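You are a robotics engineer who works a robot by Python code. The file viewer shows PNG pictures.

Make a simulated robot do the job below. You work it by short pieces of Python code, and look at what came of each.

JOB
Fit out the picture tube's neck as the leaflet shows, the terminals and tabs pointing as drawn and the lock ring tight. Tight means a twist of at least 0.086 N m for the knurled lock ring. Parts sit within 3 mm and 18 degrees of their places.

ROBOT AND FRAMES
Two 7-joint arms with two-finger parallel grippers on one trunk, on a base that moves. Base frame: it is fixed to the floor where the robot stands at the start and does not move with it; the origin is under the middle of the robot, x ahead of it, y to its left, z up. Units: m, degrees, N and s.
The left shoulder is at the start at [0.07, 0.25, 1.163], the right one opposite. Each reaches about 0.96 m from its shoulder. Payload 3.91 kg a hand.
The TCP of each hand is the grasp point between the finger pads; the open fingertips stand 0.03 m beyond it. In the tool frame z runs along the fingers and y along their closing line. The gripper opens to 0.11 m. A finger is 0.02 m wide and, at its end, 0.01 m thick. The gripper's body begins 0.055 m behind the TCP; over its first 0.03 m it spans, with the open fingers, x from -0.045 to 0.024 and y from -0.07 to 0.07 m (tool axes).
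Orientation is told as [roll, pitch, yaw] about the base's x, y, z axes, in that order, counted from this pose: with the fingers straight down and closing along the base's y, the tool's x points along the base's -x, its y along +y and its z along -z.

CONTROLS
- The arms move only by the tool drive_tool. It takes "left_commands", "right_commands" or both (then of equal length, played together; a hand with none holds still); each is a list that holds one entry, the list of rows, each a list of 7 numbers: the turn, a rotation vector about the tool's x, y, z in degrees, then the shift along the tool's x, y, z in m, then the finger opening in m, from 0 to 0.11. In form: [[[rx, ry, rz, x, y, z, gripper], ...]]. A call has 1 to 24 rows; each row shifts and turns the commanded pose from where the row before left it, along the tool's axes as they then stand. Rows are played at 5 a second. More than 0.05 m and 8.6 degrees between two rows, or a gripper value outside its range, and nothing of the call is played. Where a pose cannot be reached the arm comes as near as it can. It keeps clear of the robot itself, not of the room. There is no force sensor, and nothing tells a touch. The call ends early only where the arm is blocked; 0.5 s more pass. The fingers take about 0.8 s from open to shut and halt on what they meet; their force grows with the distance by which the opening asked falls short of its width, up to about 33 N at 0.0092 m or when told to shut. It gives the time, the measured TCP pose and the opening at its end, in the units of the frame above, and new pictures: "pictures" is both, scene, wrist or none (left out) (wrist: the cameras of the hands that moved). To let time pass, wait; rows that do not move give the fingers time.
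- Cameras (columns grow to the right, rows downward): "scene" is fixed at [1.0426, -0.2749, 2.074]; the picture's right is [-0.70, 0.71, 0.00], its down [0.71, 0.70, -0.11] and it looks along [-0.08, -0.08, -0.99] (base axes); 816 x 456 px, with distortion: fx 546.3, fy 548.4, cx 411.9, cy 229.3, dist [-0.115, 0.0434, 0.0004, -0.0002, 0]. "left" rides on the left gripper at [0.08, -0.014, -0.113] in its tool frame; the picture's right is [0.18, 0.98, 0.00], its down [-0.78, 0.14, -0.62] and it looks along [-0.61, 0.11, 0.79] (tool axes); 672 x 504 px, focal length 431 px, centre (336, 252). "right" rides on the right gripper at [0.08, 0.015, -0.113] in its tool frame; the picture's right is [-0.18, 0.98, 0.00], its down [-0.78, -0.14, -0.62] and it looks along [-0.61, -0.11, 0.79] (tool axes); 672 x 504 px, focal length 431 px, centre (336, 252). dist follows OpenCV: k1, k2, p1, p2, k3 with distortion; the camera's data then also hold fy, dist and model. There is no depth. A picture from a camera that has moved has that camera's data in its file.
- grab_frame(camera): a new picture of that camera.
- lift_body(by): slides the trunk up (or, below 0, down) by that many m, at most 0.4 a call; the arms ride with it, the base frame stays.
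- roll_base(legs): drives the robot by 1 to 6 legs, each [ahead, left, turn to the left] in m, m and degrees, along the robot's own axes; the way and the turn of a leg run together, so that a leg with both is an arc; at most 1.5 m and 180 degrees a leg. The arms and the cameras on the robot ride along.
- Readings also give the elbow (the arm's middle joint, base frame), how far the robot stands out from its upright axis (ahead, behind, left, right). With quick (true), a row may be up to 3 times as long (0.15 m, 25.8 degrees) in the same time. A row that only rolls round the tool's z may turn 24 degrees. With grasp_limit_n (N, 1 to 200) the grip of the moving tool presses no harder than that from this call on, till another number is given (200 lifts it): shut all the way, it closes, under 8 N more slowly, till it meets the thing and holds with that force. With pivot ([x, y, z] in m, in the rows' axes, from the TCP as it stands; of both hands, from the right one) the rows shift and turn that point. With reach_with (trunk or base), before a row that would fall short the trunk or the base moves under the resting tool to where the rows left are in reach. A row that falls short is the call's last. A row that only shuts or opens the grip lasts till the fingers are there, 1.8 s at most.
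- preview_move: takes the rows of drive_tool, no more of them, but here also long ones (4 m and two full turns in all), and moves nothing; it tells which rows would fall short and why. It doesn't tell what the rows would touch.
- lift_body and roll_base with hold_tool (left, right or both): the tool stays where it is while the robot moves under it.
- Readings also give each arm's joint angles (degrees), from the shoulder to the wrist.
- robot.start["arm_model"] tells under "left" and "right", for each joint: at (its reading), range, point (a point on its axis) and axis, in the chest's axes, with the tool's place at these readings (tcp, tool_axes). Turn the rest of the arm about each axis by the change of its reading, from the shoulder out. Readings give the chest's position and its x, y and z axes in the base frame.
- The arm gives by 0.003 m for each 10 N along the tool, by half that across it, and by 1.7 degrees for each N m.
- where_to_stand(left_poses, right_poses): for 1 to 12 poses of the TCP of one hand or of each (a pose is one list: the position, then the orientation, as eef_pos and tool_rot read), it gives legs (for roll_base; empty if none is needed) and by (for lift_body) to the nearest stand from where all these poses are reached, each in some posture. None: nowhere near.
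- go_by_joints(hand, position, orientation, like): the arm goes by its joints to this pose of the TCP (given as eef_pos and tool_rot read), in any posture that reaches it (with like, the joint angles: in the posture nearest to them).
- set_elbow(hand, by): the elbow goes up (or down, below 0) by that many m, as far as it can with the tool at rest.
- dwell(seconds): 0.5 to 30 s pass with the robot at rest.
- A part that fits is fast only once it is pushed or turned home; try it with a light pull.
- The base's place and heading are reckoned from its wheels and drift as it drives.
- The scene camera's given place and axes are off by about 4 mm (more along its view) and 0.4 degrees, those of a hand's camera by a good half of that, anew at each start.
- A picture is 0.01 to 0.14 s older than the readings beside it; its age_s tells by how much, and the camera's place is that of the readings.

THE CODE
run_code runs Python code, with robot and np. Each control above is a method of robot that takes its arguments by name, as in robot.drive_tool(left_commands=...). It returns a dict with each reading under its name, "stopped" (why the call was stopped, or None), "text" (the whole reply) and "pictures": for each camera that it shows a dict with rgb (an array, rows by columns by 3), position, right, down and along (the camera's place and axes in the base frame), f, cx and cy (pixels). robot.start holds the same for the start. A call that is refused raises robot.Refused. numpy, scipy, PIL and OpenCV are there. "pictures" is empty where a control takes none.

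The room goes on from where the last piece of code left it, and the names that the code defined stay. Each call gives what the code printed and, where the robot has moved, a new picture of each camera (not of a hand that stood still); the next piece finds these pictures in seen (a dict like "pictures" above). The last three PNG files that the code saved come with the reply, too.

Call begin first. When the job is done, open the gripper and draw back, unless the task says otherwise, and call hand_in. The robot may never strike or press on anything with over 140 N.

Request:
begin()

```text
The code runs in /workdir/runs/start0.
clock: 0.0
left_eef_pos: [0.6191, -0.0023, 1.1567]
left_tool_rot: [0.1, 0.0, 0.0]
left_opening: 0.11
left_joint angles: [102.1, 12.8, -79.6, 77.0, -81.2, 105.1, -113.4]
left_elbow: [0.4562, 0.3193, 1.248]
right_eef_pos: [0.3708, -0.4448, 1.1216]
right_tool_rot: [0.1, 0.1, 0.0]
right_opening: 0.1097
right_joint angles: [39.7, 86.4, -10.6, 126.5, -74.1, 114.8, -138.5]
right_elbow: [0.1022, -0.6488, 1.1518]
trunk travel left (down, up): [-0.598, 0.342]
robot x, y, heading: [0.0016, -0.0015, 0.0]
stands out: [0.671, 0.29, 0.394, 0.726]
chest position: [0.0036, -0.0022, 1.1628]
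chest axes: [[1.0, 0.0, -0.0034], [0.0, 1.0, 0.0017], [0.0034, -0.0017, 1.0]]
at 0 s; pictures: scene, right, left
```

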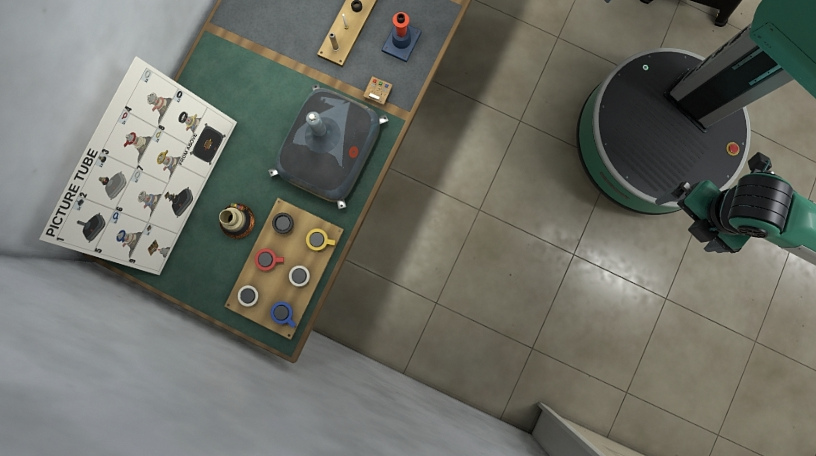

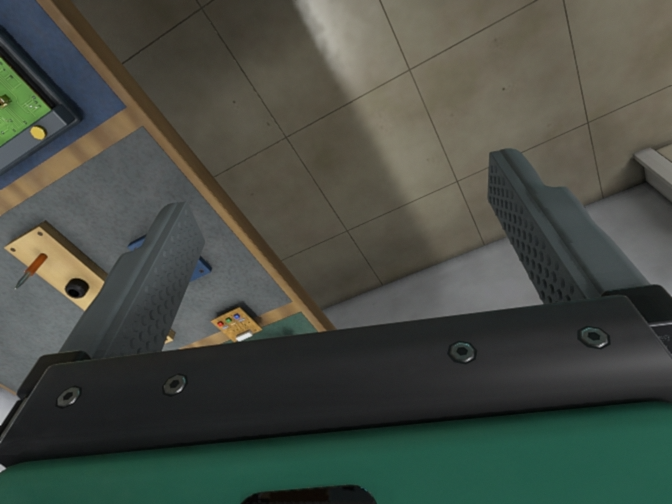

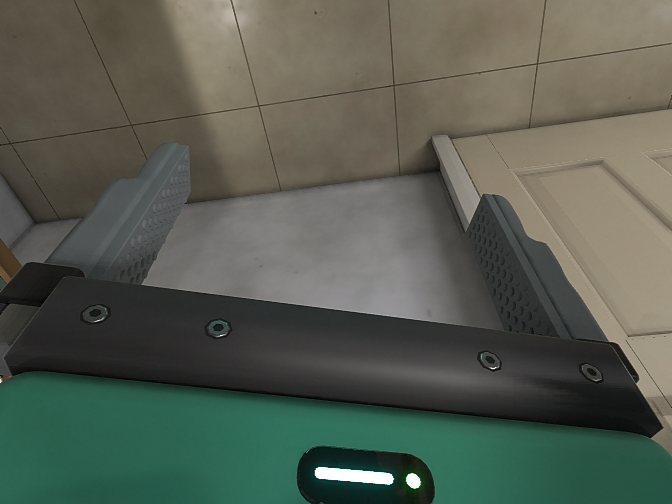

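```python
import cv2, json
from PIL import Image
s=robot.start
print(s.keys())
print({k:v for k,v in s['pictures']['scene'].items() if k!='rgb'})
print(s['arm_model'])
im=s['pictures']['scene']['rgb']
def save(name,im,box=None,sc=1):
    if box is not None: im=im[box[1]:box[3],box[0]:box[2]]
    if sc!=1: im=cv2.resize(im,None,fx=sc,fy=sc,interpolation=cv2.INTER_CUBIC)
    Image.fromarray(im).save(name)
save('a.png',im,(30,40,260,290),5)
save('b.png',im,(200,0,440,370),4)
print(s['text'])
```

```text
dict_keys(['stopped', 'text', 'clock', 'left_eef_pos', 'left_tool_rot', 'left_opening', 'left_joint angles', 'left_elbow', 'right_eef_pos', 'right_tool_rot', 'right_opening', 'right_joint angles', 'right_elbow', 'trunk travel left (down, up)', 'robot x, y, heading', 'stands out', 'chest position', 'chest axes', 'pictures', 'arm_model'])
{'position': array([ 1.0426, -0.2749,  2.074 ]), 'right': array([-0.6994,  0.7147,  0.    ]), 'down': array([ 0.7104,  0.6952, -0.1101]), 'along': array([-0.0787, -0.077 , -0.9939]), 'f': 546.3, 'cx': 411.9, 'cy': 229.3, 'fy': 548.4, 'dist': array([-0.115 ,  0.0434,  0.0004, -0.0002,  0.    ]), 'model': 'radial', 'age_s': 0.039}
{'left': {'at': [102.09, 12.75, -79.6, 77.03, -81.21, 105.12, -113.44], 'range': [[-66.0, 170.0], [-23.0, 147.0], [-147.0, 147.0], [2.0, 144.0], [-164.0, 164.0], [-115.0, 115.0], [-172.0, 172.0]], 'point': [[0.0661, 0.1764, 0.0003], [0.0661, 0.252, 0.0001], [0.1804, 0.2785, 0.025], [0.4508, 0.3212, 0.0875], [0.5139, 0.2251, 0.1219], [0.6103, 0.0024, 0.1885], [0.6106, 0.0023, 0.1335]], 'axis': [[0.0, -1.0, 0.0017], [-0.2127, 0.0017, 0.9771], [-0.953, -0.2211, -0.2071], [0.2482, -0.1777, -0.9523], [-0.3832, 0.8849, -0.2649], [0.9172, 0.3984, 0.0043], [-0.0056, 0.0022, 1.0]], 'slides': [False, False, False, False, False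, False, False], 'tcp': [0.6114, 0.002, -0.0015], 'tool_axes': [[-1.0, -0.0008, -0.0056], [-0.0008, 1.0, -0.0023], [0.0056, -0.0022, -1.0]]}, 'right': {'at': [39.72, 86.36, -10.62, 126.45, -74.14, 114.79, -138.46], 'range': [[-66.0, 170.0], [-23.0, 147.0], [-147.0, 147.0], [2.0, 144.0], [-164.0, 164.0], [-115.0, 115.0], [-172.0, 172.0]], 'point': [[0.0661, -0.1724, 0.0008], [0.0661, -0.248, 0.001], [0.071, -0.3678, -0.0047], [0.0998, -0.647, -0.008], [0.191, -0.5915, 0.047], [0.3613, -0.4398, 0.1531], [0.3616, -0.4399, 0.0981]], 'axis': [[0.0, -1.0, 0.0017], [-0.767, -0.0011, -0.6417], [0.0407, -0.9981, -0.047], [-0.488, -0.0609, 0.8707], [0.6771, 0.6031, 0.4217], [-0.6632, 0.7484, -0.0055], [0.0056, -0.0024, -1.0]], 'slides': [False, False, False, False, False, False, False], 'tcp': [0.3624, -0.4402, -0.0369], 'tool_axes': [[-1.0, -0.0001, -0.0056], [0.0, 1.0, -0.0024], [0.0056, -0.0024, -1.0]]}}
clock: 0.0
left_eef_pos: [0.6191, -0.0023, 1.1567]
left_tool_rot: [0.1, 0.0, 0.0]
left_opening: 0.11
left_joint angles: [102.1, 12.8, -79.6, 77.0, -81.2, 105.1, -113.4]
left_elbow: [0.4562, 0.3193, 1.248]
right_eef_pos: [0.3708, -0.4448, 1.1216]
right_tool_rot: [0.1, 0.1, 0.0]
right_opening: 0.1097
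right_joint angles: [39.7, 86.4, -10.6, 126.5, -74.1, 114.8, -138.5]
right_elbow: [0.1022, -0.6488, 1.1518]
trunk travel left (down, up): [-0.598, 0.342]
robot x, y, heading: [0.0016, -0.0015, 0.0]
stands out: [0.671, 0.29, 0.394, 0.726]
chest position: [0.0036, -0.0022, 1.1628]
chest axes: [[1.0, 0.0, -0.0034], [0.0, 1.0, 0.0017], [0.0034, -0.0017, 1.0]]
at 0 s; pictures: a.png, b.png
```

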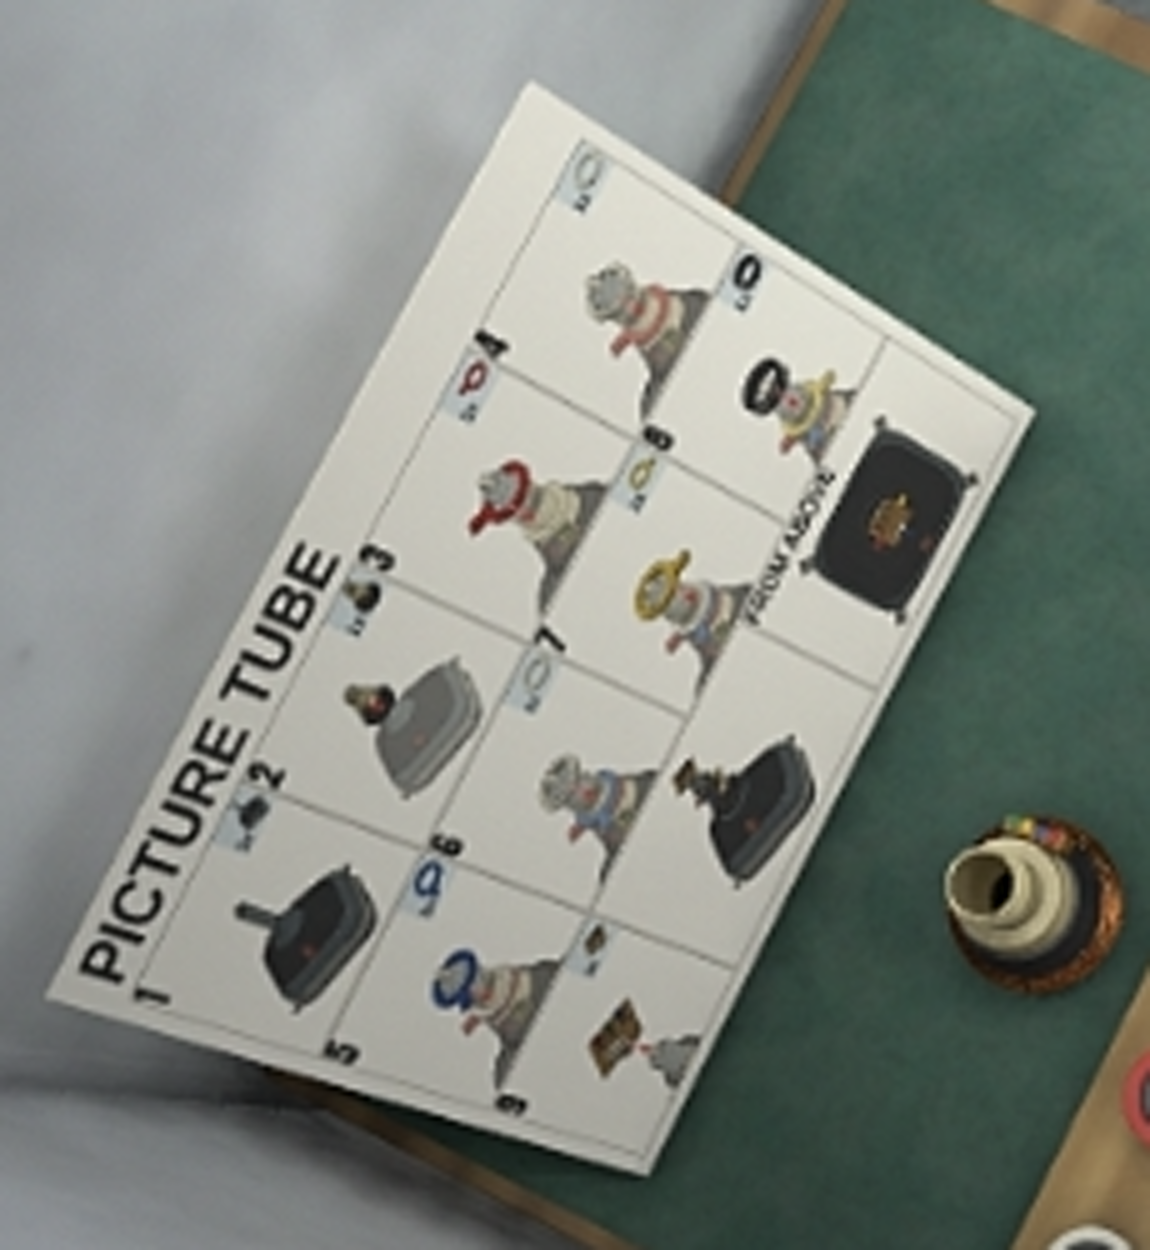

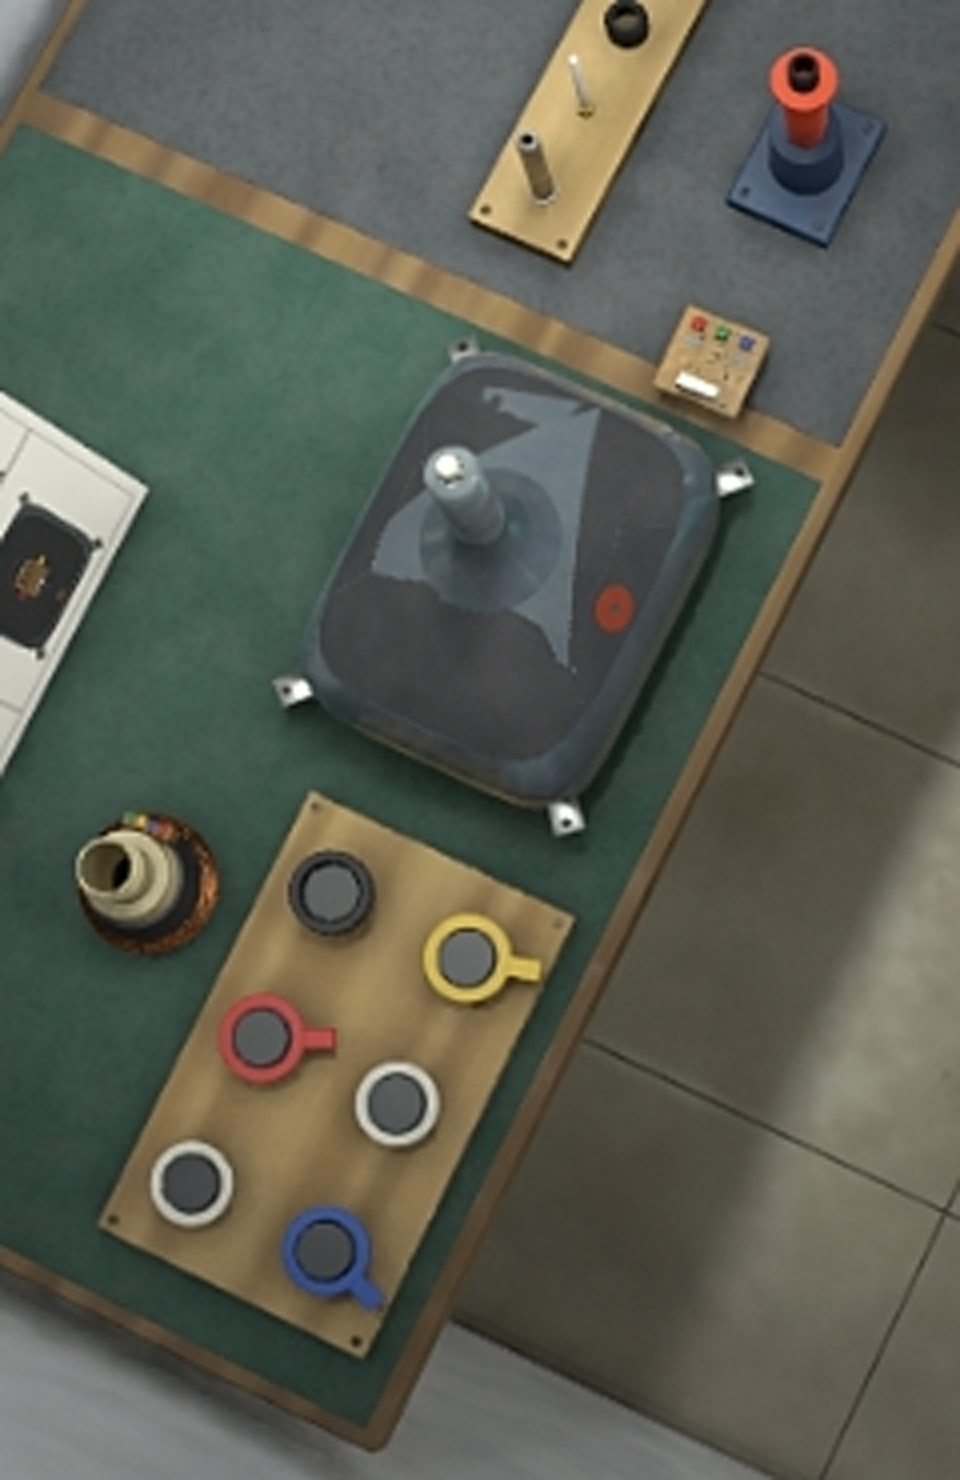

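```python
from scipy.spatial.transform import Rotation as Rot
np.set_printoptions(precision=4,suppress=True,linewidth=160)
def ray(cam,u,v):
    f=cam['f']; fy=cam.get('fy',f)
    if 'dist' in cam and cam['dist'] is not None:
        K=np.array([[f,0,cam['cx']],[0,fy,cam['cy']],[0,0,1.]])
        x,y=cv2.undistortPoints(np.array([[[u,v]]],float),K,np.array(cam['dist'],float))[0,0]
    else: x,y=(u-cam['cx'])/f,(v-cam['cy'])/fy
    d=np.array(cam['right'])*x+np.array(cam['down'])*y+np.array(cam['along'])
    return np.array(cam['position']),d/np.linalg.norm(d)
def onz(cam,u,v,z):
    o,d=ray(cam,u,v); return o+d*(z-o[2])/d[2]
def proj(cam,P):
    P=np.atleast_2d(P)-np.array(cam['position'])
    X=P@np.array([cam['right'],cam['down'],cam['along']]).T
    x,y=X[:,0]/X[:,2],X[:,1]/X[:,2]
    f=cam['f']; fy=cam.get('fy',f)
    if 'dist' in cam and cam['dist'] is not None:
        k1,k2,p1,p2,k3=cam['dist']; r2=x*x+y*y; g=1+k1*r2+k2*r2*r2+k3*r2**3
        x,y=x*g+2*p1*x*y+p2*(r2+2*x*x),y*g+p1*(r2+2*y*y)+2*p2*x*y
    return np.c_[x*f+cam['cx'],y*fy+cam['cy']]
def tri(obs):
    A=np.zeros((3,3));b=np.zeros(3);R=[]
    for cam,u,v in obs:
        o,d=ray(cam,u,v);M=np.eye(3)-np.outer(d,d);A+=M;b+=M@o;R.append((M,o))
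    P=np.linalg.solve(A,b)
    return P,[round(float(np.linalg.norm(M@(P-o))),4) for M,o in R]
S0=s['pictures']['scene']; R0=s['pictures']['right']; L0=s['pictures']['left']
print({k:v for k,v in R0.items() if k!='rgb'})
# socket board
P,e=tri([(S0,378,90),(R0,236,325)]);print(P,e)
P,e=tri([(S0,356,5),(R0,77,288)]);print(P,e)
for z in (0.75,0.85):
  print(z)
  for n,(u,v) in dict(corner=(295,362),edge=(469,0),edge2=(410,120),back=(222,0),backl=(85,263),tube=(330,145),yoke=(236,220),black=(283,223),yellow=(317,239),red=(265,259),w1=(299,276),w2=(248,296),blue=(281,313),sock=(378,90),lfb1=(160,275),lfb2=(237,122)).items():
    print(n,onz(S0,u,v,z))
for u,v in [(320,333),(420,380),(530,435),(541,404),(610,456),(720,25),(660,0)]: print(onz(S0,u,v,0))
```

```text
{'position': array([ 0.2883, -0.4293,  1.2367]), 'right': array([0.177 , 0.9842, 0.0005]), 'down': array([ 0.7757, -0.1398,  0.6155]), 'along': array([ 0.6057, -0.1086, -0.7882]), 'f': 431.0, 'cx': 336.0, 'cy': 252.0, 'age_s': 0.033}
[ 0.7529 -0.6731  0.7806] [0.0031, 0.0031]
[ 0.634  -0.8711  0.7851] [0.0045, 0.0045]
0.75
corner [ 1.3624 -0.3547  0.75  ]
edge [ 0.4037 -0.6911  0.75  ]
edge2 [ 0.7449 -0.5729  0.75  ]
back [ 0.8544 -1.1621  0.75  ]
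backl [ 1.5738 -0.9062  0.75  ]
tube [ 0.93   -0.6709  0.75  ]
yoke [ 1.2253 -0.7044  0.75  ]
black [ 1.1481 -0.6147  0.75  ]
yellow [ 1.1168 -0.5265  0.75  ]
red [ 1.2409 -0.5832  0.75  ]
w1 [ 1.2108 -0.494   0.75  ]
w2 [ 1.333  -0.5488  0.75  ]
blue [ 1.3042 -0.4619  0.75  ]
sock [ 0.7453 -0.6858  0.75  ]
lfb1 [ 1.4547 -0.7438  0.75  ]
lfb2 [ 1.0528 -0.8848  0.75  ]
0.85
corner [ 1.3382 -0.3487  0.85  ]
edge [ 0.452  -0.6597  0.85  ]
edge2 [ 0.7674 -0.5504  0.85  ]
back [ 0.8686 -1.0951  0.85  ]
backl [ 1.5337 -0.8585  0.85  ]
tube [ 0.9385 -0.641   0.85  ]
yoke [ 1.2115 -0.6719  0.85  ]
black [ 1.1402 -0.589   0.85  ]
yellow [ 1.1112 -0.5075  0.85  ]
red [ 1.2259 -0.5599  0.85  ]
w1 [ 1.1981 -0.4774  0.85  ]
w2 [ 1.3111 -0.5281  0.85  ]
blue [ 1.2845 -0.4477  0.85  ]
sock [ 0.7677 -0.6548  0.85  ]
lfb1 [ 1.4235 -0.7084  0.85  ]
lfb2 [ 1.0521 -0.8387  0.85  ]
[ 1.4003 -0.4092  0.    ]
[ 1.2606 -0.0191  0.    ]
[1.1205 0.4197 0.    ]
[1.009  0.3702 0.    ]
[0.968  0.6971 0.    ]
[-0.6389 -0.1131  0.    ]
[-0.5353 -0.3664  0.    ]
at 0 s; pictures: none, as the robot has not moved
```

```python
r=robot.lift_body(by=0.1)
r=robot.roll_base(legs=[[0.42,0,0],[0,0,-70.7],[0.17,0.22,0]])
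print(r['text'])
```

```text
clock: 9.7
left_eef_pos: [0.8878, -0.664, 1.2563]
left_tool_rot: [0.0, 0.2, -70.0]
left_opening: 0.11
left_joint angles: [101.9, 12.8, -79.5, 77.1, -81.3, 105.2, -113.4]
left_elbow: [1.1306, -0.3996, 1.3487]
right_eef_pos: [0.3872, -0.579, 1.2208]
right_tool_rot: [0.1, 0.2, -70.2]
right_opening: 0.1097
right_joint angles: [38.4, 86.3, -9.5, 126.5, -74.2, 114.7, -138.4]
right_elbow: [0.1011, -0.3985, 1.2534]
trunk travel left (down, up): [-0.699, 0.241]
robot x, y, heading: [0.6777, -0.0785, -69.8]
stands out: [0.673, 0.29, 0.395, 0.726]
chest position: [0.6777, -0.0849, 1.2641]
chest axes: [[0.3411, -0.94, -0.0041], [0.94, 0.3411, 0.001], [0.0005, -0.0042, 1.0]]
at 10 s; pictures: scene, right, left
```

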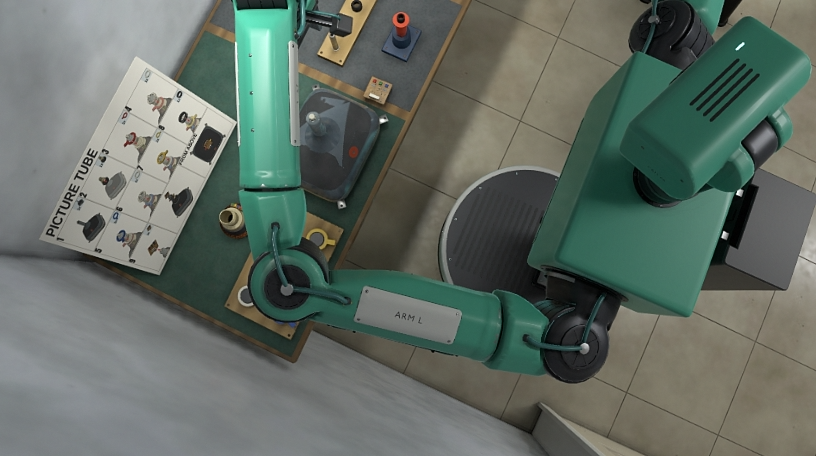

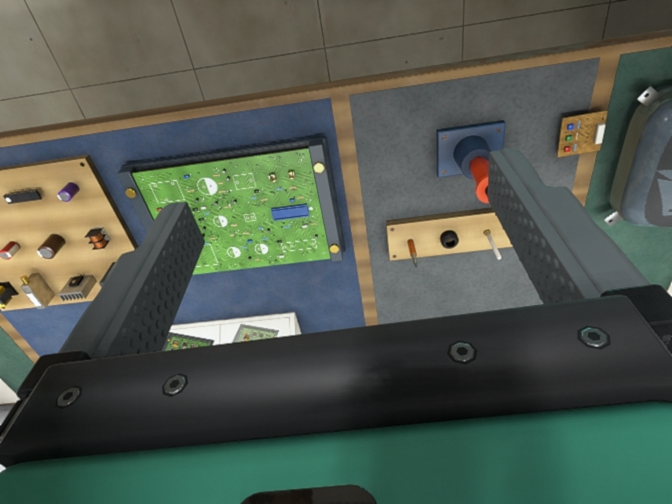

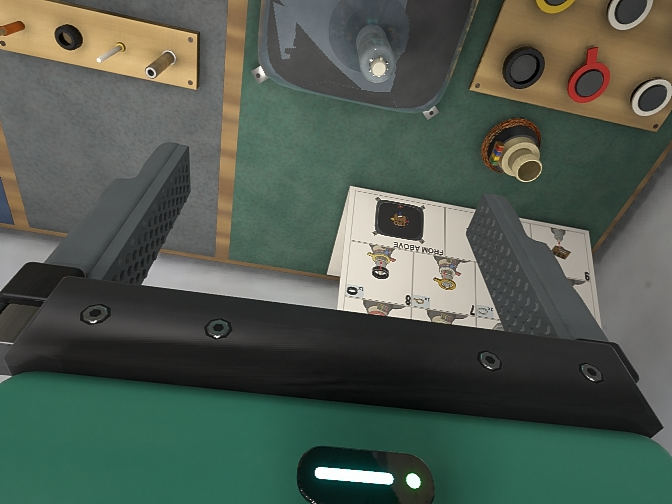

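```python
L1=seen['left']; R1=seen['right']; S1=seen['scene']
HD=-70.5
Rt=Rot.from_euler('z',HD,degrees=True).as_matrix()  # table frame: X=ahead(n), Y=left(e)
def toT(P): return np.array(P)@Rt
def toB(P): return np.array(P)@Rt.T
for n,a,b in [('lf_br',(237,122),(350,186)),('lf_bl',(160,275),(589,230)),('neck',(312,117),(378,67)),('yoke',(225,217),(529,170)),('black',(283,223),(523,69)),('red',(265,259),(590,82)),('w2',(248,296),(653,97)),('ear',(273,172),(431,113)),('boardc',(278,198),(470,89))]:
    P,e=tri([(S0,*a),(L1,*b)]);print(n,P,toT(P),e)
D0=np.diag([-1.,1,-1])
def rpy2R(r): return Rot.from_euler('xyz',r,degrees=True).as_matrix()@D0
def R2rpy(R): return Rot.from_matrix(R@D0).as_euler('xyz',degrees=True)
st=r
def pose(h): return np.array(st[h+'_eef_pos']),rpy2R(st[h+'_tool_rot'])
def RT(yaw=0,pitch=0,roll=0):
    # tool orientation told in the table frame
    return Rt@Rot.from_euler('xyz',[roll,pitch,yaw],degrees=True).as_matrix()@D0
grip={'left':0.11,'right':0.11}
def rows_to(p0,R0_,p1,R1_,g,step=0.04,ast=7.5,nmin=1):
    rv=Rot.from_matrix(R0_.T@R1_).as_rotvec()
    n=int(max(nmin,np.ceil(np.linalg.norm(p1-p0)/step),np.ceil(np.degrees(np.linalg.norm(rv))/ast)))
    rows=[];Rc=R0_
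    for i in range(n):
        rows.append([*map(float,np.degrees(rv/n)),*map(float,Rc.T@((p1-p0)/n)),float(g)])
        Rc=Rc@Rot.from_rotvec(rv/n).as_matrix()
    return rows
def play(h,rows,**kw):
    global st
    for i in range(0,len(rows),24):
        st=robot.drive_tool(**{h+'_commands':[rows[i:i+24]]},**kw)
        if st['stopped']: print('STOPPED',st['stopped']); break
    return st
def show(h):
    p,R=pose(h)
    print(h,'T',toT(p),'rpyT',Rot.from_matrix(Rt.T@R@D0).as_euler('xyz',degrees=True).round(1),'open',st[h+'_opening'],'elbT',toT(st[h+'_elbow']).round(3),'q',st[h+'_joint angles'])
def move(h,pT,R=None,g=None,step=0.04,ast=7.5,quiet=False,**kw):
    p0,R0_=pose(h)
    if R is None: R=R0_
    if g is not None: grip[h]=g
    play(h,rows_to(p0,R0_,toB(pT),R,grip[h],step,ast),**kw)
    if not quiet: show(h)
def prev(h,pT,R):
    p0,R0_=pose(h)
    rows=rows_to(p0,R0_,toB(pT),R,grip[h],0.1,15)
    print(robot.preview_move(**{h+'_commands':[rows]})['text'])
show('left');show('right');print(toT(st['chest position']))
```

```text
lf_br [ 1.0531 -0.9003  0.7113] [1.2002 0.6922 0.7113] [0.0021, 0.0021]
lf_bl [ 1.458  -0.7473  0.7391] [1.1912 1.1249 0.7391] [0.0003, 0.0003]
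neck [ 0.9318 -0.6675  0.9802] [0.9402 0.6555 0.9802] [0.0047, 0.0047]
yoke [ 1.2292 -0.7045  0.813 ] [1.0744 0.9235 0.813 ] [0.0035, 0.0035]
black [ 1.1457 -0.6088  0.7635] [0.9564 0.8768 0.7635] [0.0026, 0.0026]
red [ 1.2367 -0.5762  0.7651] [0.956  0.9734 0.7651] [0.0038, 0.0038]
w2 [ 1.3292 -0.5443  0.763 ] [0.9568 1.0712 0.763 ] [0.002, 0.002]
ear [ 1.0762 -0.7181  0.7625] [1.0361 0.7748 0.7625] [0.0022, 0.0022]
boardc [ 1.1128 -0.6683  0.7387] [1.0014 0.8259 0.7387] [0.0036, 0.0036]
left T [0.9223 0.6152 1.2563] rpyT [-0.   0.2  0.5] open 0.11 elbT [0.754 0.932 1.349] q [101.9, 12.8, -79.5, 77.1, -81.3, 105.2, -113.4]
right T [0.675  0.1717 1.2208] rpyT [0.1 0.2 0.3] open 0.1097 elbT [ 0.409 -0.038  1.253] q [38.4, 86.3, -9.5, 126.5, -74.2, 114.7, -138.4]
[0.3063 0.6105 1.2641]
at 10 s; pictures: none, as the robot has not moved
```

```python
for z in (0.735,):
    print(toT(onz(S0,237,122,z)),toT(onz(S0,160,275,z)))
for z in (0.85,0.9,0.95,1.0):
    a,b=toT(onz(S0,136,56,z)),toT(onz(S0,39,239,z));print(a,b,np.linalg.norm(a-b))
prev('left',[1.08,0.80,1.08],RT(0,-20))
print(RT(0,-20).T@Rt)
```

```text
[1.192  0.6949 0.735 ] [1.1933 1.1256 0.735 ]
[1.4504 0.6669 0.85  ] [1.4534 1.159  0.85  ] 0.492143923313824
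[1.4159 0.676  0.9   ] [1.4188 1.1481 0.9   ] 0.47204000487780157
[1.3815 0.6852 0.95  ] [1.3842 1.1371 0.95  ] 0.45193608644177957
[1.347  0.6944 1.    ] [1.3497 1.1262 1.    ] 0.43183216800575736
every row is in reach
[[-0.9397  0.     -0.342 ]
 [ 0.      1.      0.    ]
 [ 0.342   0.     -0.9397]]
at 10 s; pictures: scene
```

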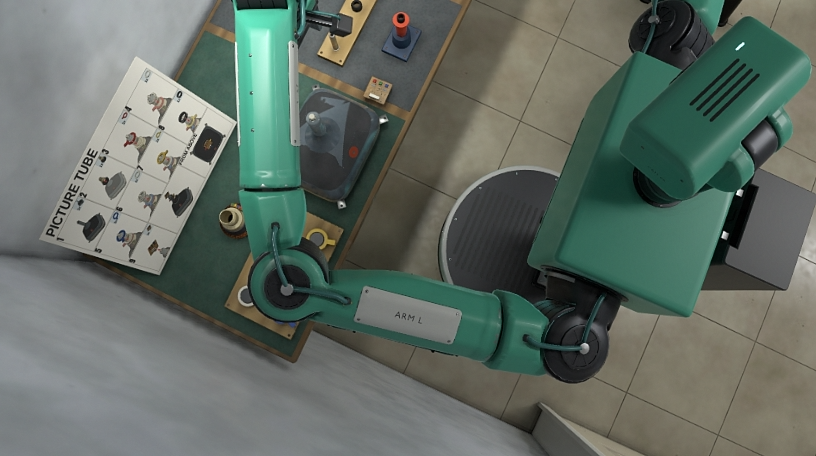

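```python
move('left',[1.03,0.75,1.15],RT(0,-20))
move('left',[1.10,0.86,1.04],RT(0,-35))
def grab(c):
    global st
    r=robot.grab_frame(camera=c)
    return r['pictures'][c]
c=grab('left'); LF=[c]
save('a.png',np.ascontiguousarray(c['rgb'][::-1,::-1]),(0,130,672,504),2)
```

```text
left T [1.027  0.752  1.1505] rpyT [  0.  -20.2  -0. ] open 0.11 elbT [0.725 1.041 1.306] q [96.6, 29.0, -90.1, 83.4, -101.1, 81.9, -125.2]
left T [1.0989 0.8582 1.0379] rpyT [  0.1 -34.8  -0.1] open 0.11 elbT [0.701 1.087 1.24 ] q [86.2, 36.9, -93.9, 78.6, -118.2, 58.5, -129.5]
at 14 s; pictures: scene, left, a.png
```

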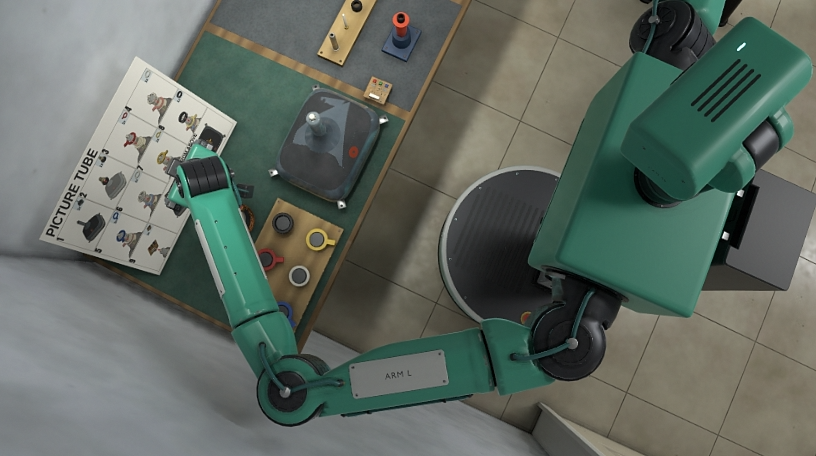

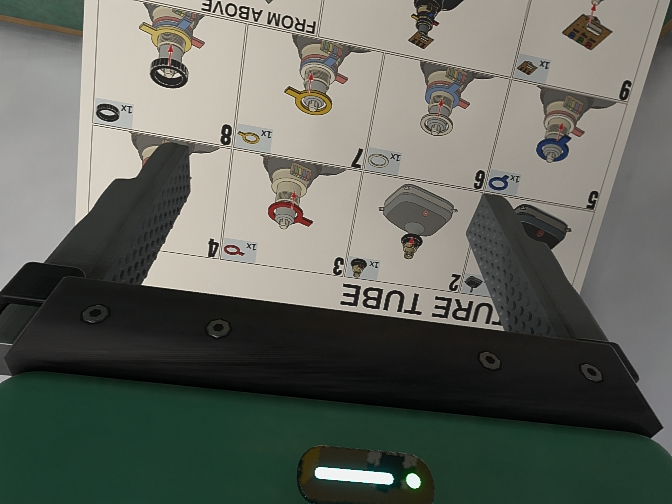

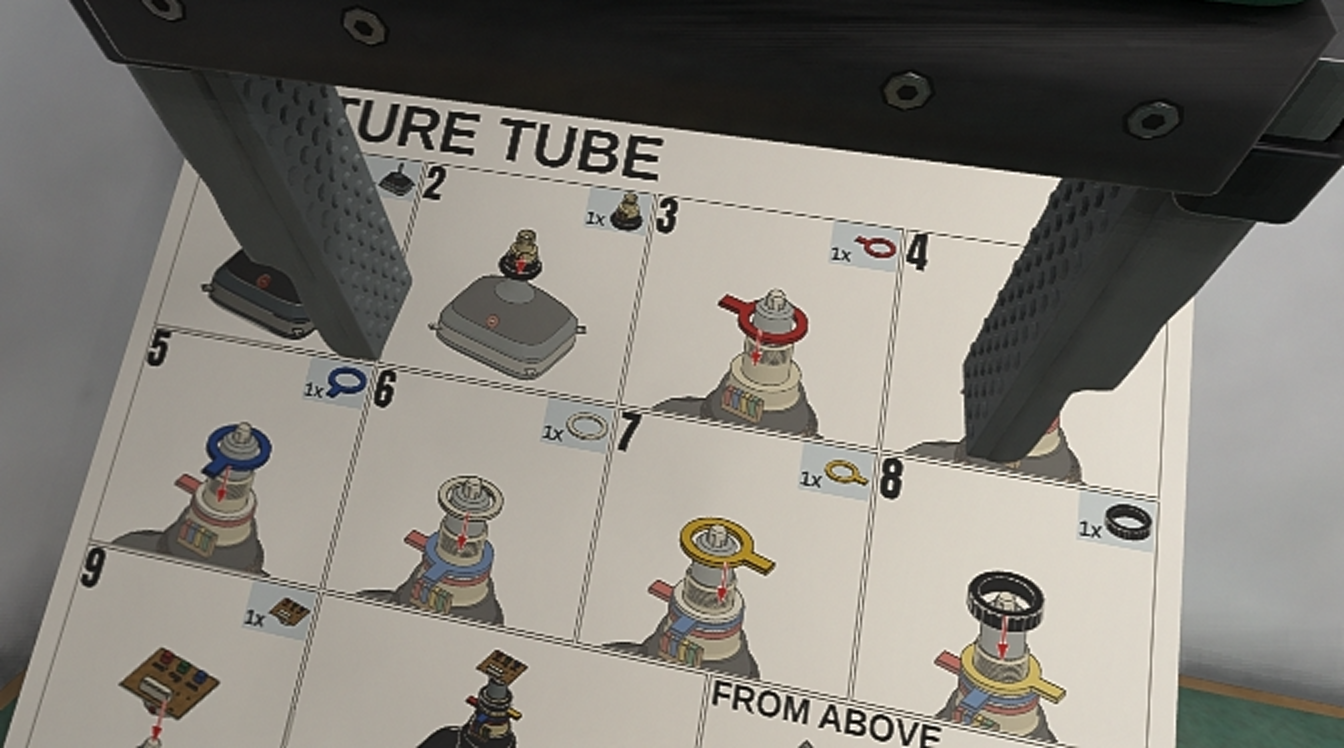

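```python
move('left',[1.10,0.80,1.02],RT(0,-35))
st=robot.set_elbow(hand='left',by=-0.08);show('left')
LB=np.array([1.192,1.1256,0.735]); LU=np.array([0.156,0,0.265]);LU/=np.linalg.norm(LU); LR=np.array([0,-1.,0])
def rect(c,x0,x1,y0,y1,ppm):
    xs=np.arange(x0,x1,1/ppm);ys=np.arange(y1,y0,-1/ppm)
    X,Y=np.meshgrid(xs,ys)
    P=toB(LB+X.reshape(-1,1)*LR+Y.reshape(-1,1)*LU)
    uv=proj(c,P).astype(np.float32).reshape(*X.shape,2)
    return cv2.remap(c['rgb'],uv[...,0],uv[...,1],cv2.INTER_CUBIC)
move('left',[1.13,0.80,0.88],RT(0,-30))
c=grab('left'); LF.append(c)
save('a.png',rect(c,0.2,0.45,-0.01,0.2,5000))
```

```text
left T [1.1    0.802  1.0212] rpyT [  0.1 -34.8   0. ] open 0.11 elbT [0.72  1.054 1.231] q [85.0, 30.9, -94.5, 77.0, -121.3, 59.6, -124.2]
left T [1.1003 0.8015 1.0227] rpyT [ -0.  -34.8  -0.1] open 0.11 elbT [0.708 1.045 1.16 ] q [72.2, 29.7, -72.9, 77.1, -132.0, 69.3, -132.2]
left T [1.1304 0.7975 0.8801] rpyT [  0.  -30.7  -0. ] open 0.11 elbT [0.718 0.988 1.113] q [65.9, 20.5, -76.6, 55.8, -131.2, 56.4, -138.7]
at 18 s; pictures: scene, left, a.png
```

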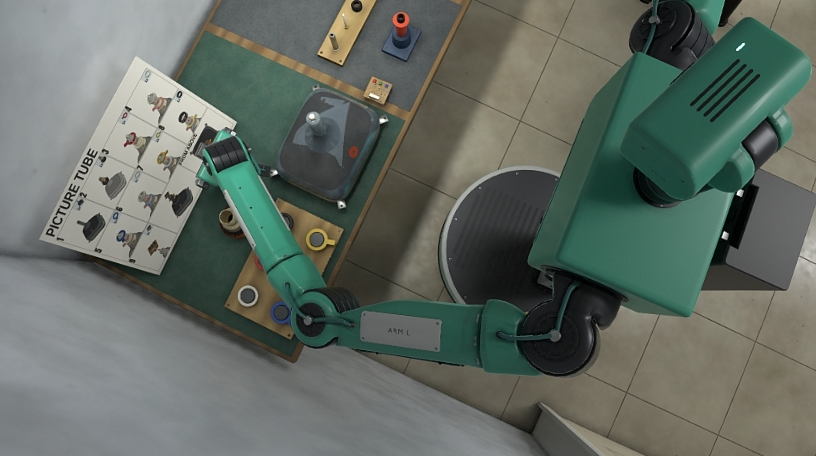

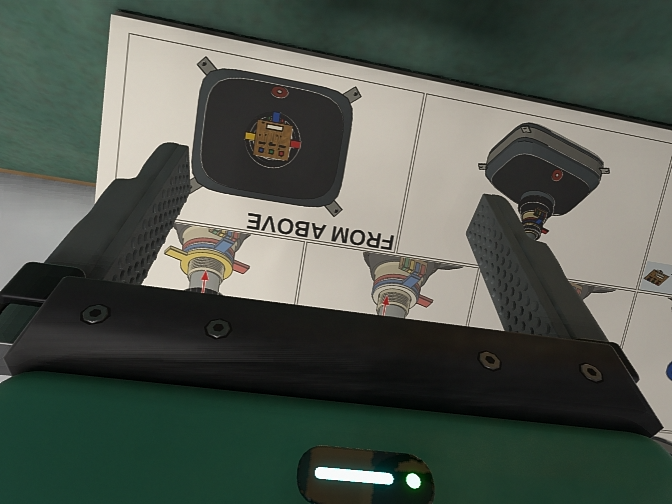

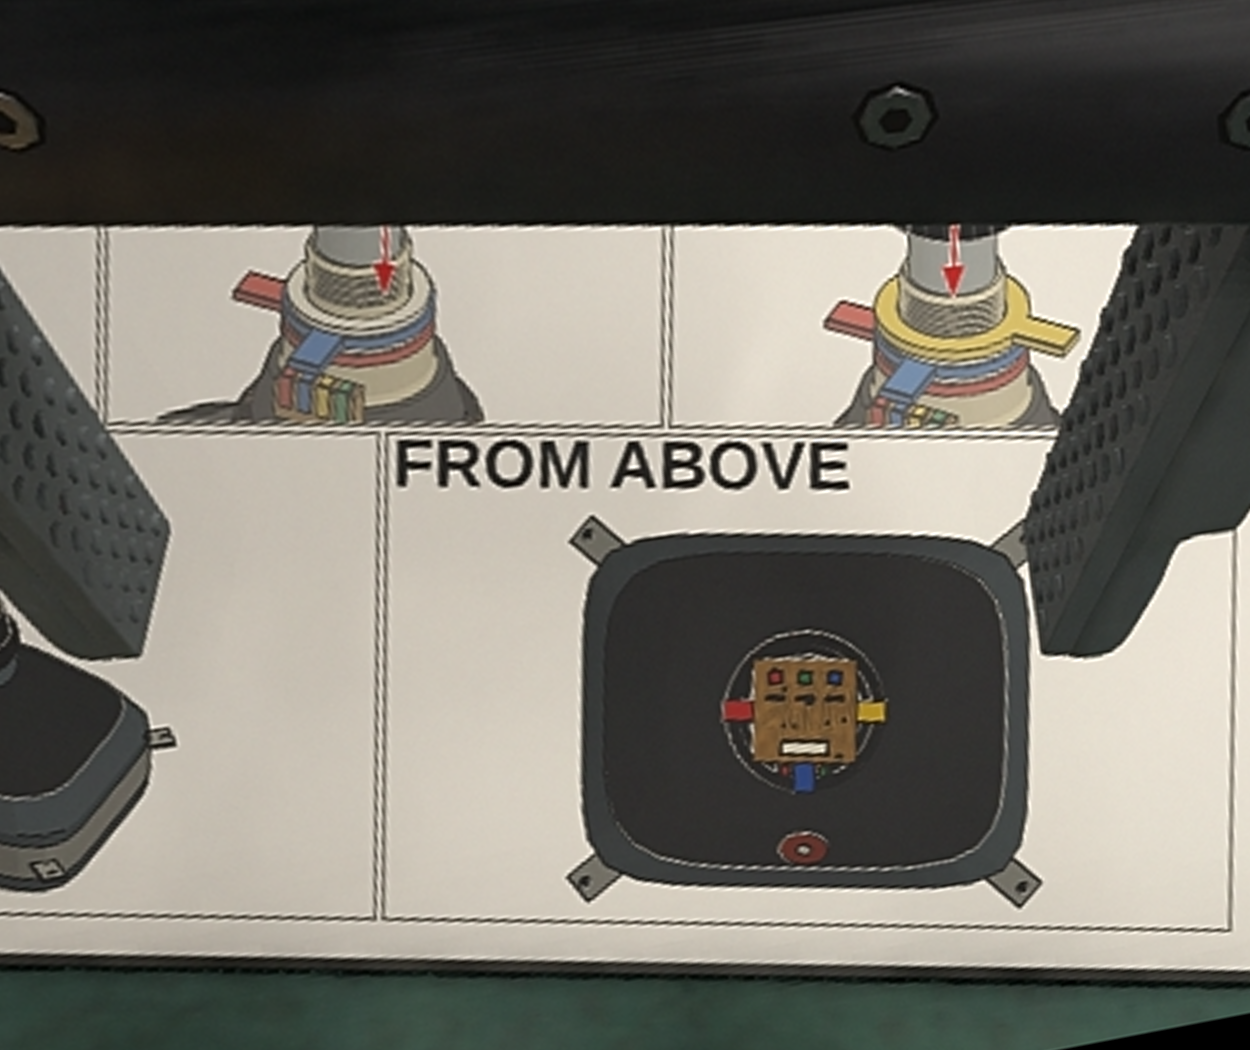

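```python
move('left',[1.15,0.80,0.98],RT(0,-35))
c=grab('left'); LF.append(c)
save('a.png',rect(c,0.2,0.45,0.08,0.28,5000))
move('left',[1.15,0.92,0.98],RT(20,-30))
c=grab('left'); LF.append(c)
save('b.png',rect(c,0.0,0.25,-0.01,0.28,4000))
```

```text
left T [1.1511 0.8015 0.9792] rpyT [  0.  -34.3   0.1] open 0.11 elbT [0.728 1.    1.151] q [71.4, 22.4, -73.5, 60.2, -131.0, 61.6, -139.3]
left T [1.1504 0.9211 0.9805] rpyT [ -0.3 -30.5  20.1] open 0.11 elbT [0.716 1.032 1.16 ] q [72.6, 28.0, -72.7, 56.6, -130.6, 67.9, -129.2]
at 20 s; pictures: scene, left, a.png, b.png
```

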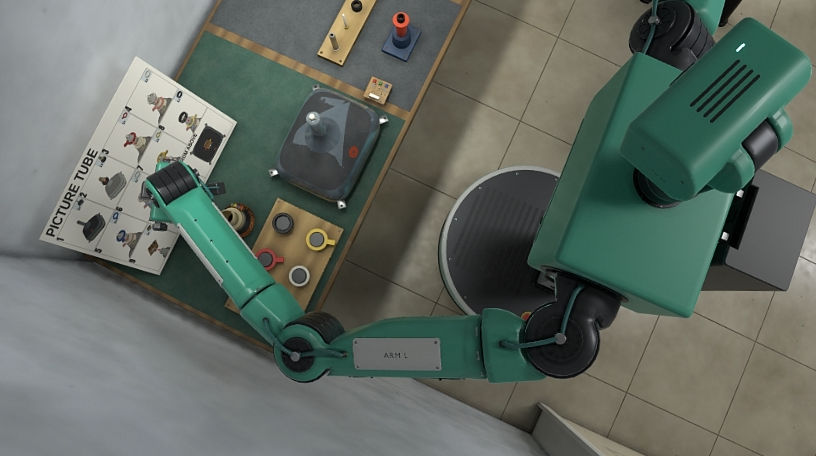

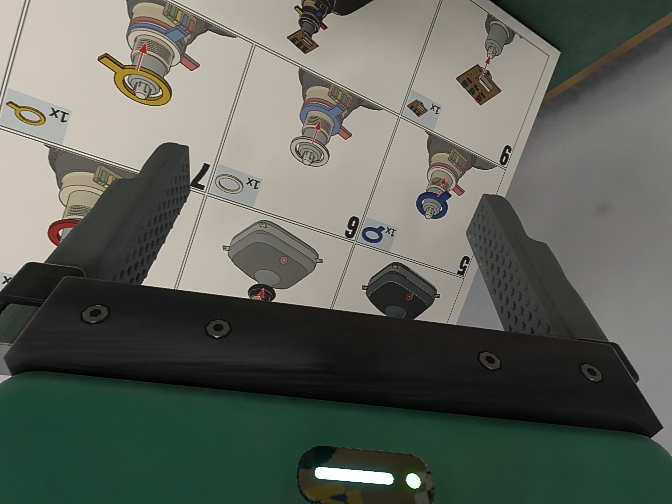

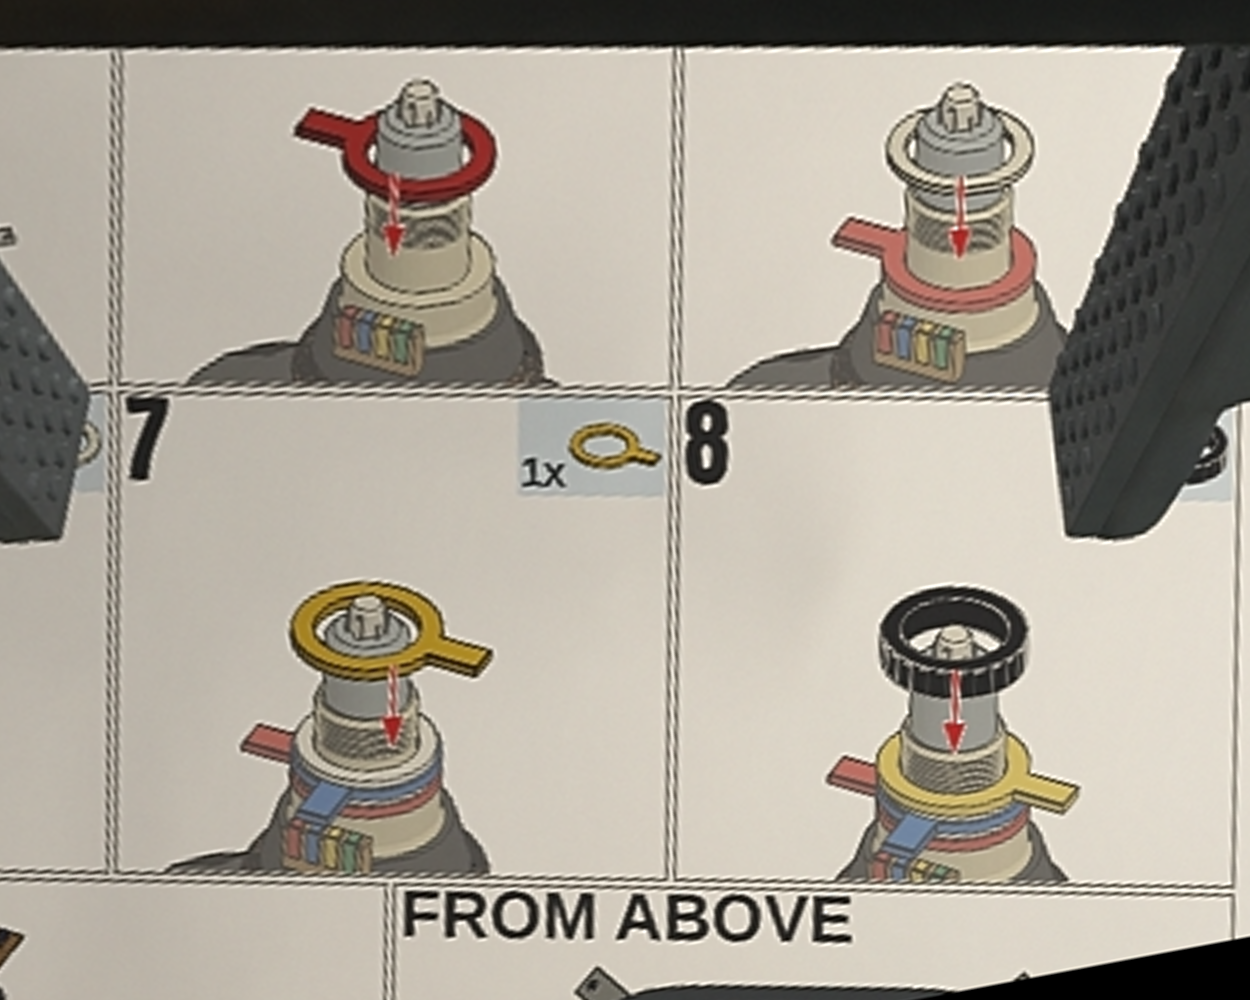

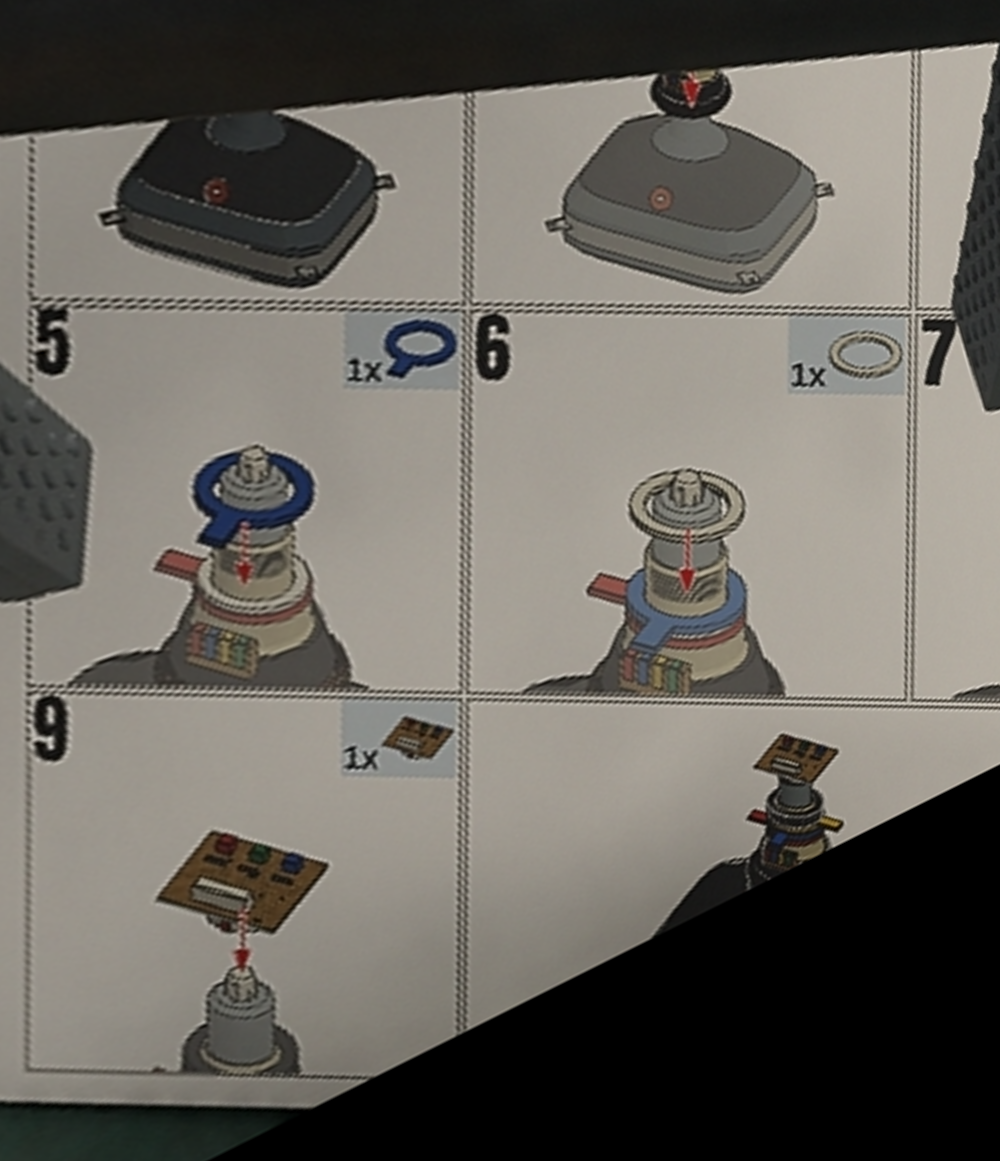

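```python
move('left',[1.05,0.90,1.10],RT(0,0))
st=robot.roll_base(legs=[[0.06,-0.10,0]]);show('left');show('right');print(toT(st['chest position']),st['robot x, y, heading'])
V={}
def look(name,pT,R,h='left'):
    move(h,pT,R)
    robot.dwell(seconds=0.5)
    c=grab(h); V[name]=c; return c
c=look('a',[1.0,0.93,0.98],RT(0,0))
save('a.png',c['rgb'],(0,0,672,330),2)
```

```text
left T [1.0524 0.8985 1.1024] rpyT [0.1 0.2 0. ] open 0.11 elbT [0.715 1.053 1.221] q [81.8, 30.5, -67.7, 61.9, -105.2, 102.3, -152.2]
left T [1.1132 0.7982 1.1024] rpyT [0.1 0.2 0.1] open 0.11 elbT [0.778 0.951 1.222] q [81.9, 30.5, -67.7, 61.9, -105.2, 102.4, -152.1]
right T [0.7355 0.0708 1.2223] rpyT [0.1 0.1 0.3] open 0.1097 elbT [ 0.471 -0.141  1.249] q [38.5, 86.1, -9.3, 126.5, -74.2, 115.0, -138.4]
[0.3681 0.5103 1.2632] [0.6034, -0.1728, -70.4]
left T [1.0034 0.9282 0.9802] rpyT [0.1 0.2 0.1] open 0.11 elbT [0.66  1.077 1.166] q [66.2, 54.0, -67.6, 83.7, -104.0, 91.2, -153.7]
at 27 s; pictures: scene, right, left, a.png
```

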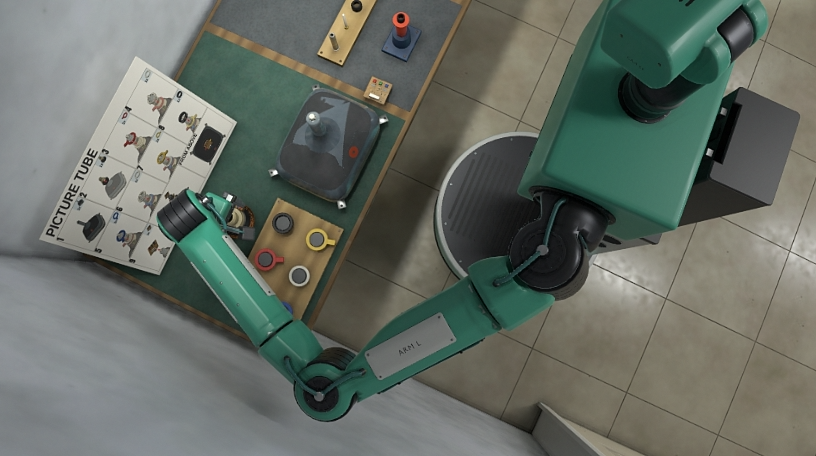

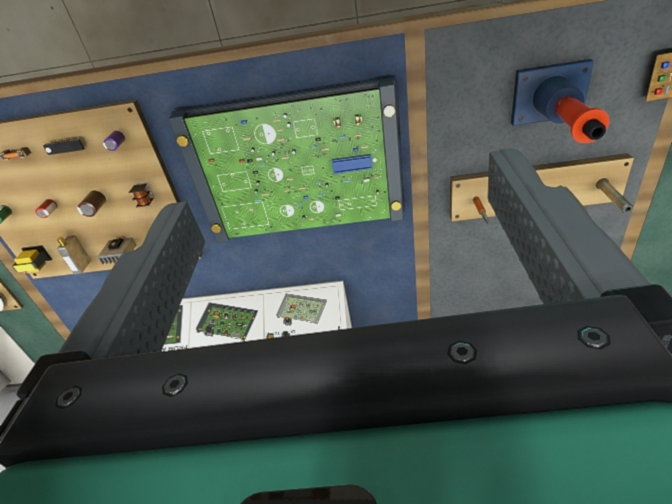

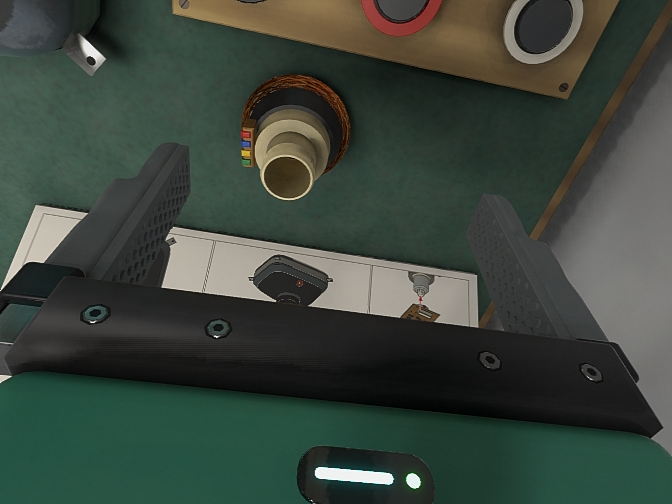

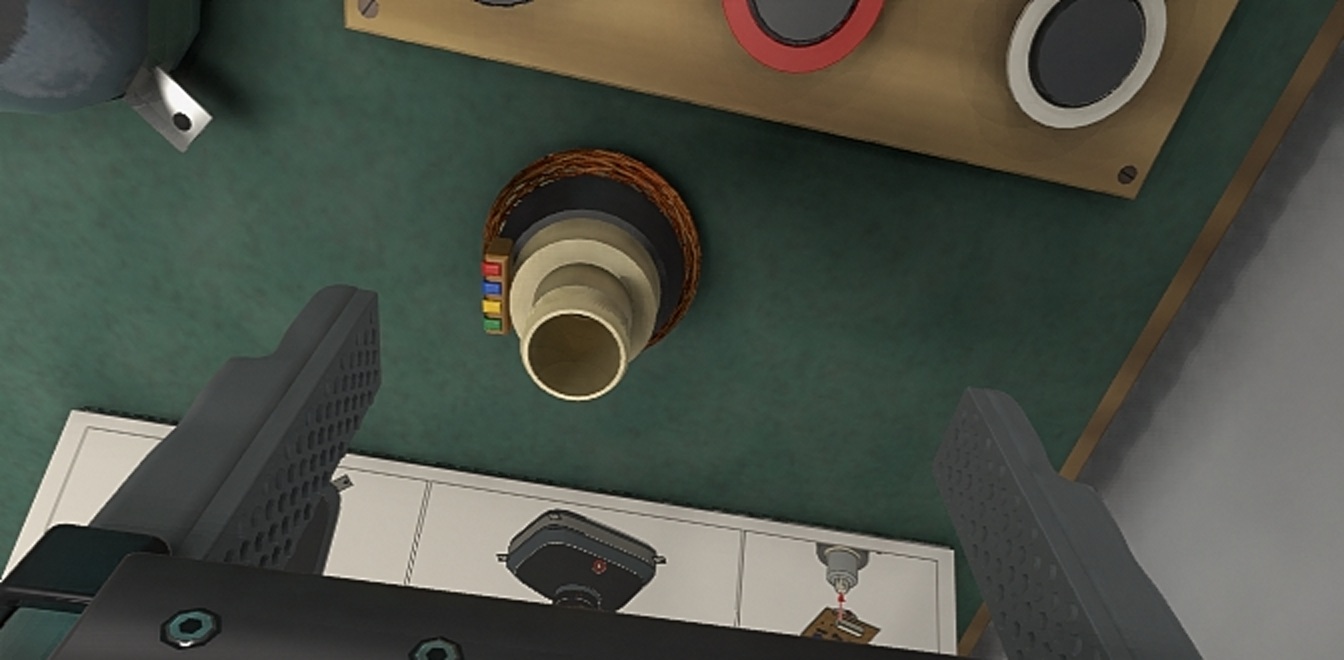

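```python
st=robot.set_elbow(hand='left',by=-0.1);show('left')
c=look('b',[1.03,0.90,0.95],RT(45,0))
c=look('c',[1.05,0.88,0.95],RT(90,0))
c=look('d',[0.93,0.90,0.98],RT(90,0))
for n,k in zip('abc','bcd'): save(n+'.png',V[k]['rgb'],(0,0,672,330),2)
```

```text
left T [1.0024 0.9284 0.9802] rpyT [0.  0.3 0.1] open 0.11 elbT [0.658 1.028 1.067] q [46.4, 42.6, -31.6, 83.7, -125.1, 108.2, -161.5]
left T [1.0292 0.9    0.9499] rpyT [-0.2  0.1 44.9] open 0.11 elbT [0.677 1.012 1.069] q [49.5, 39.8, -38.7, 78.1, -124.8, 102.4, -115.3]
left T [1.0492 0.8811 0.9507] rpyT [ 0.1 -0.2 89.9] open 0.11 elbT [0.699 0.983 1.06 ] q [50.9, 35.0, -37.1, 74.3, -129.1, 104.2, -71.3]
left T [0.93   0.9003 0.9794] rpyT [-0.5 -0.1 89.6] open 0.11 elbT [0.608 1.078 1.097] q [44.2, 54.3, -41.2, 100.8, -113.6, 102.1, -57.9]
at 34 s; pictures: scene, left, a.png, b.png, c.png
```

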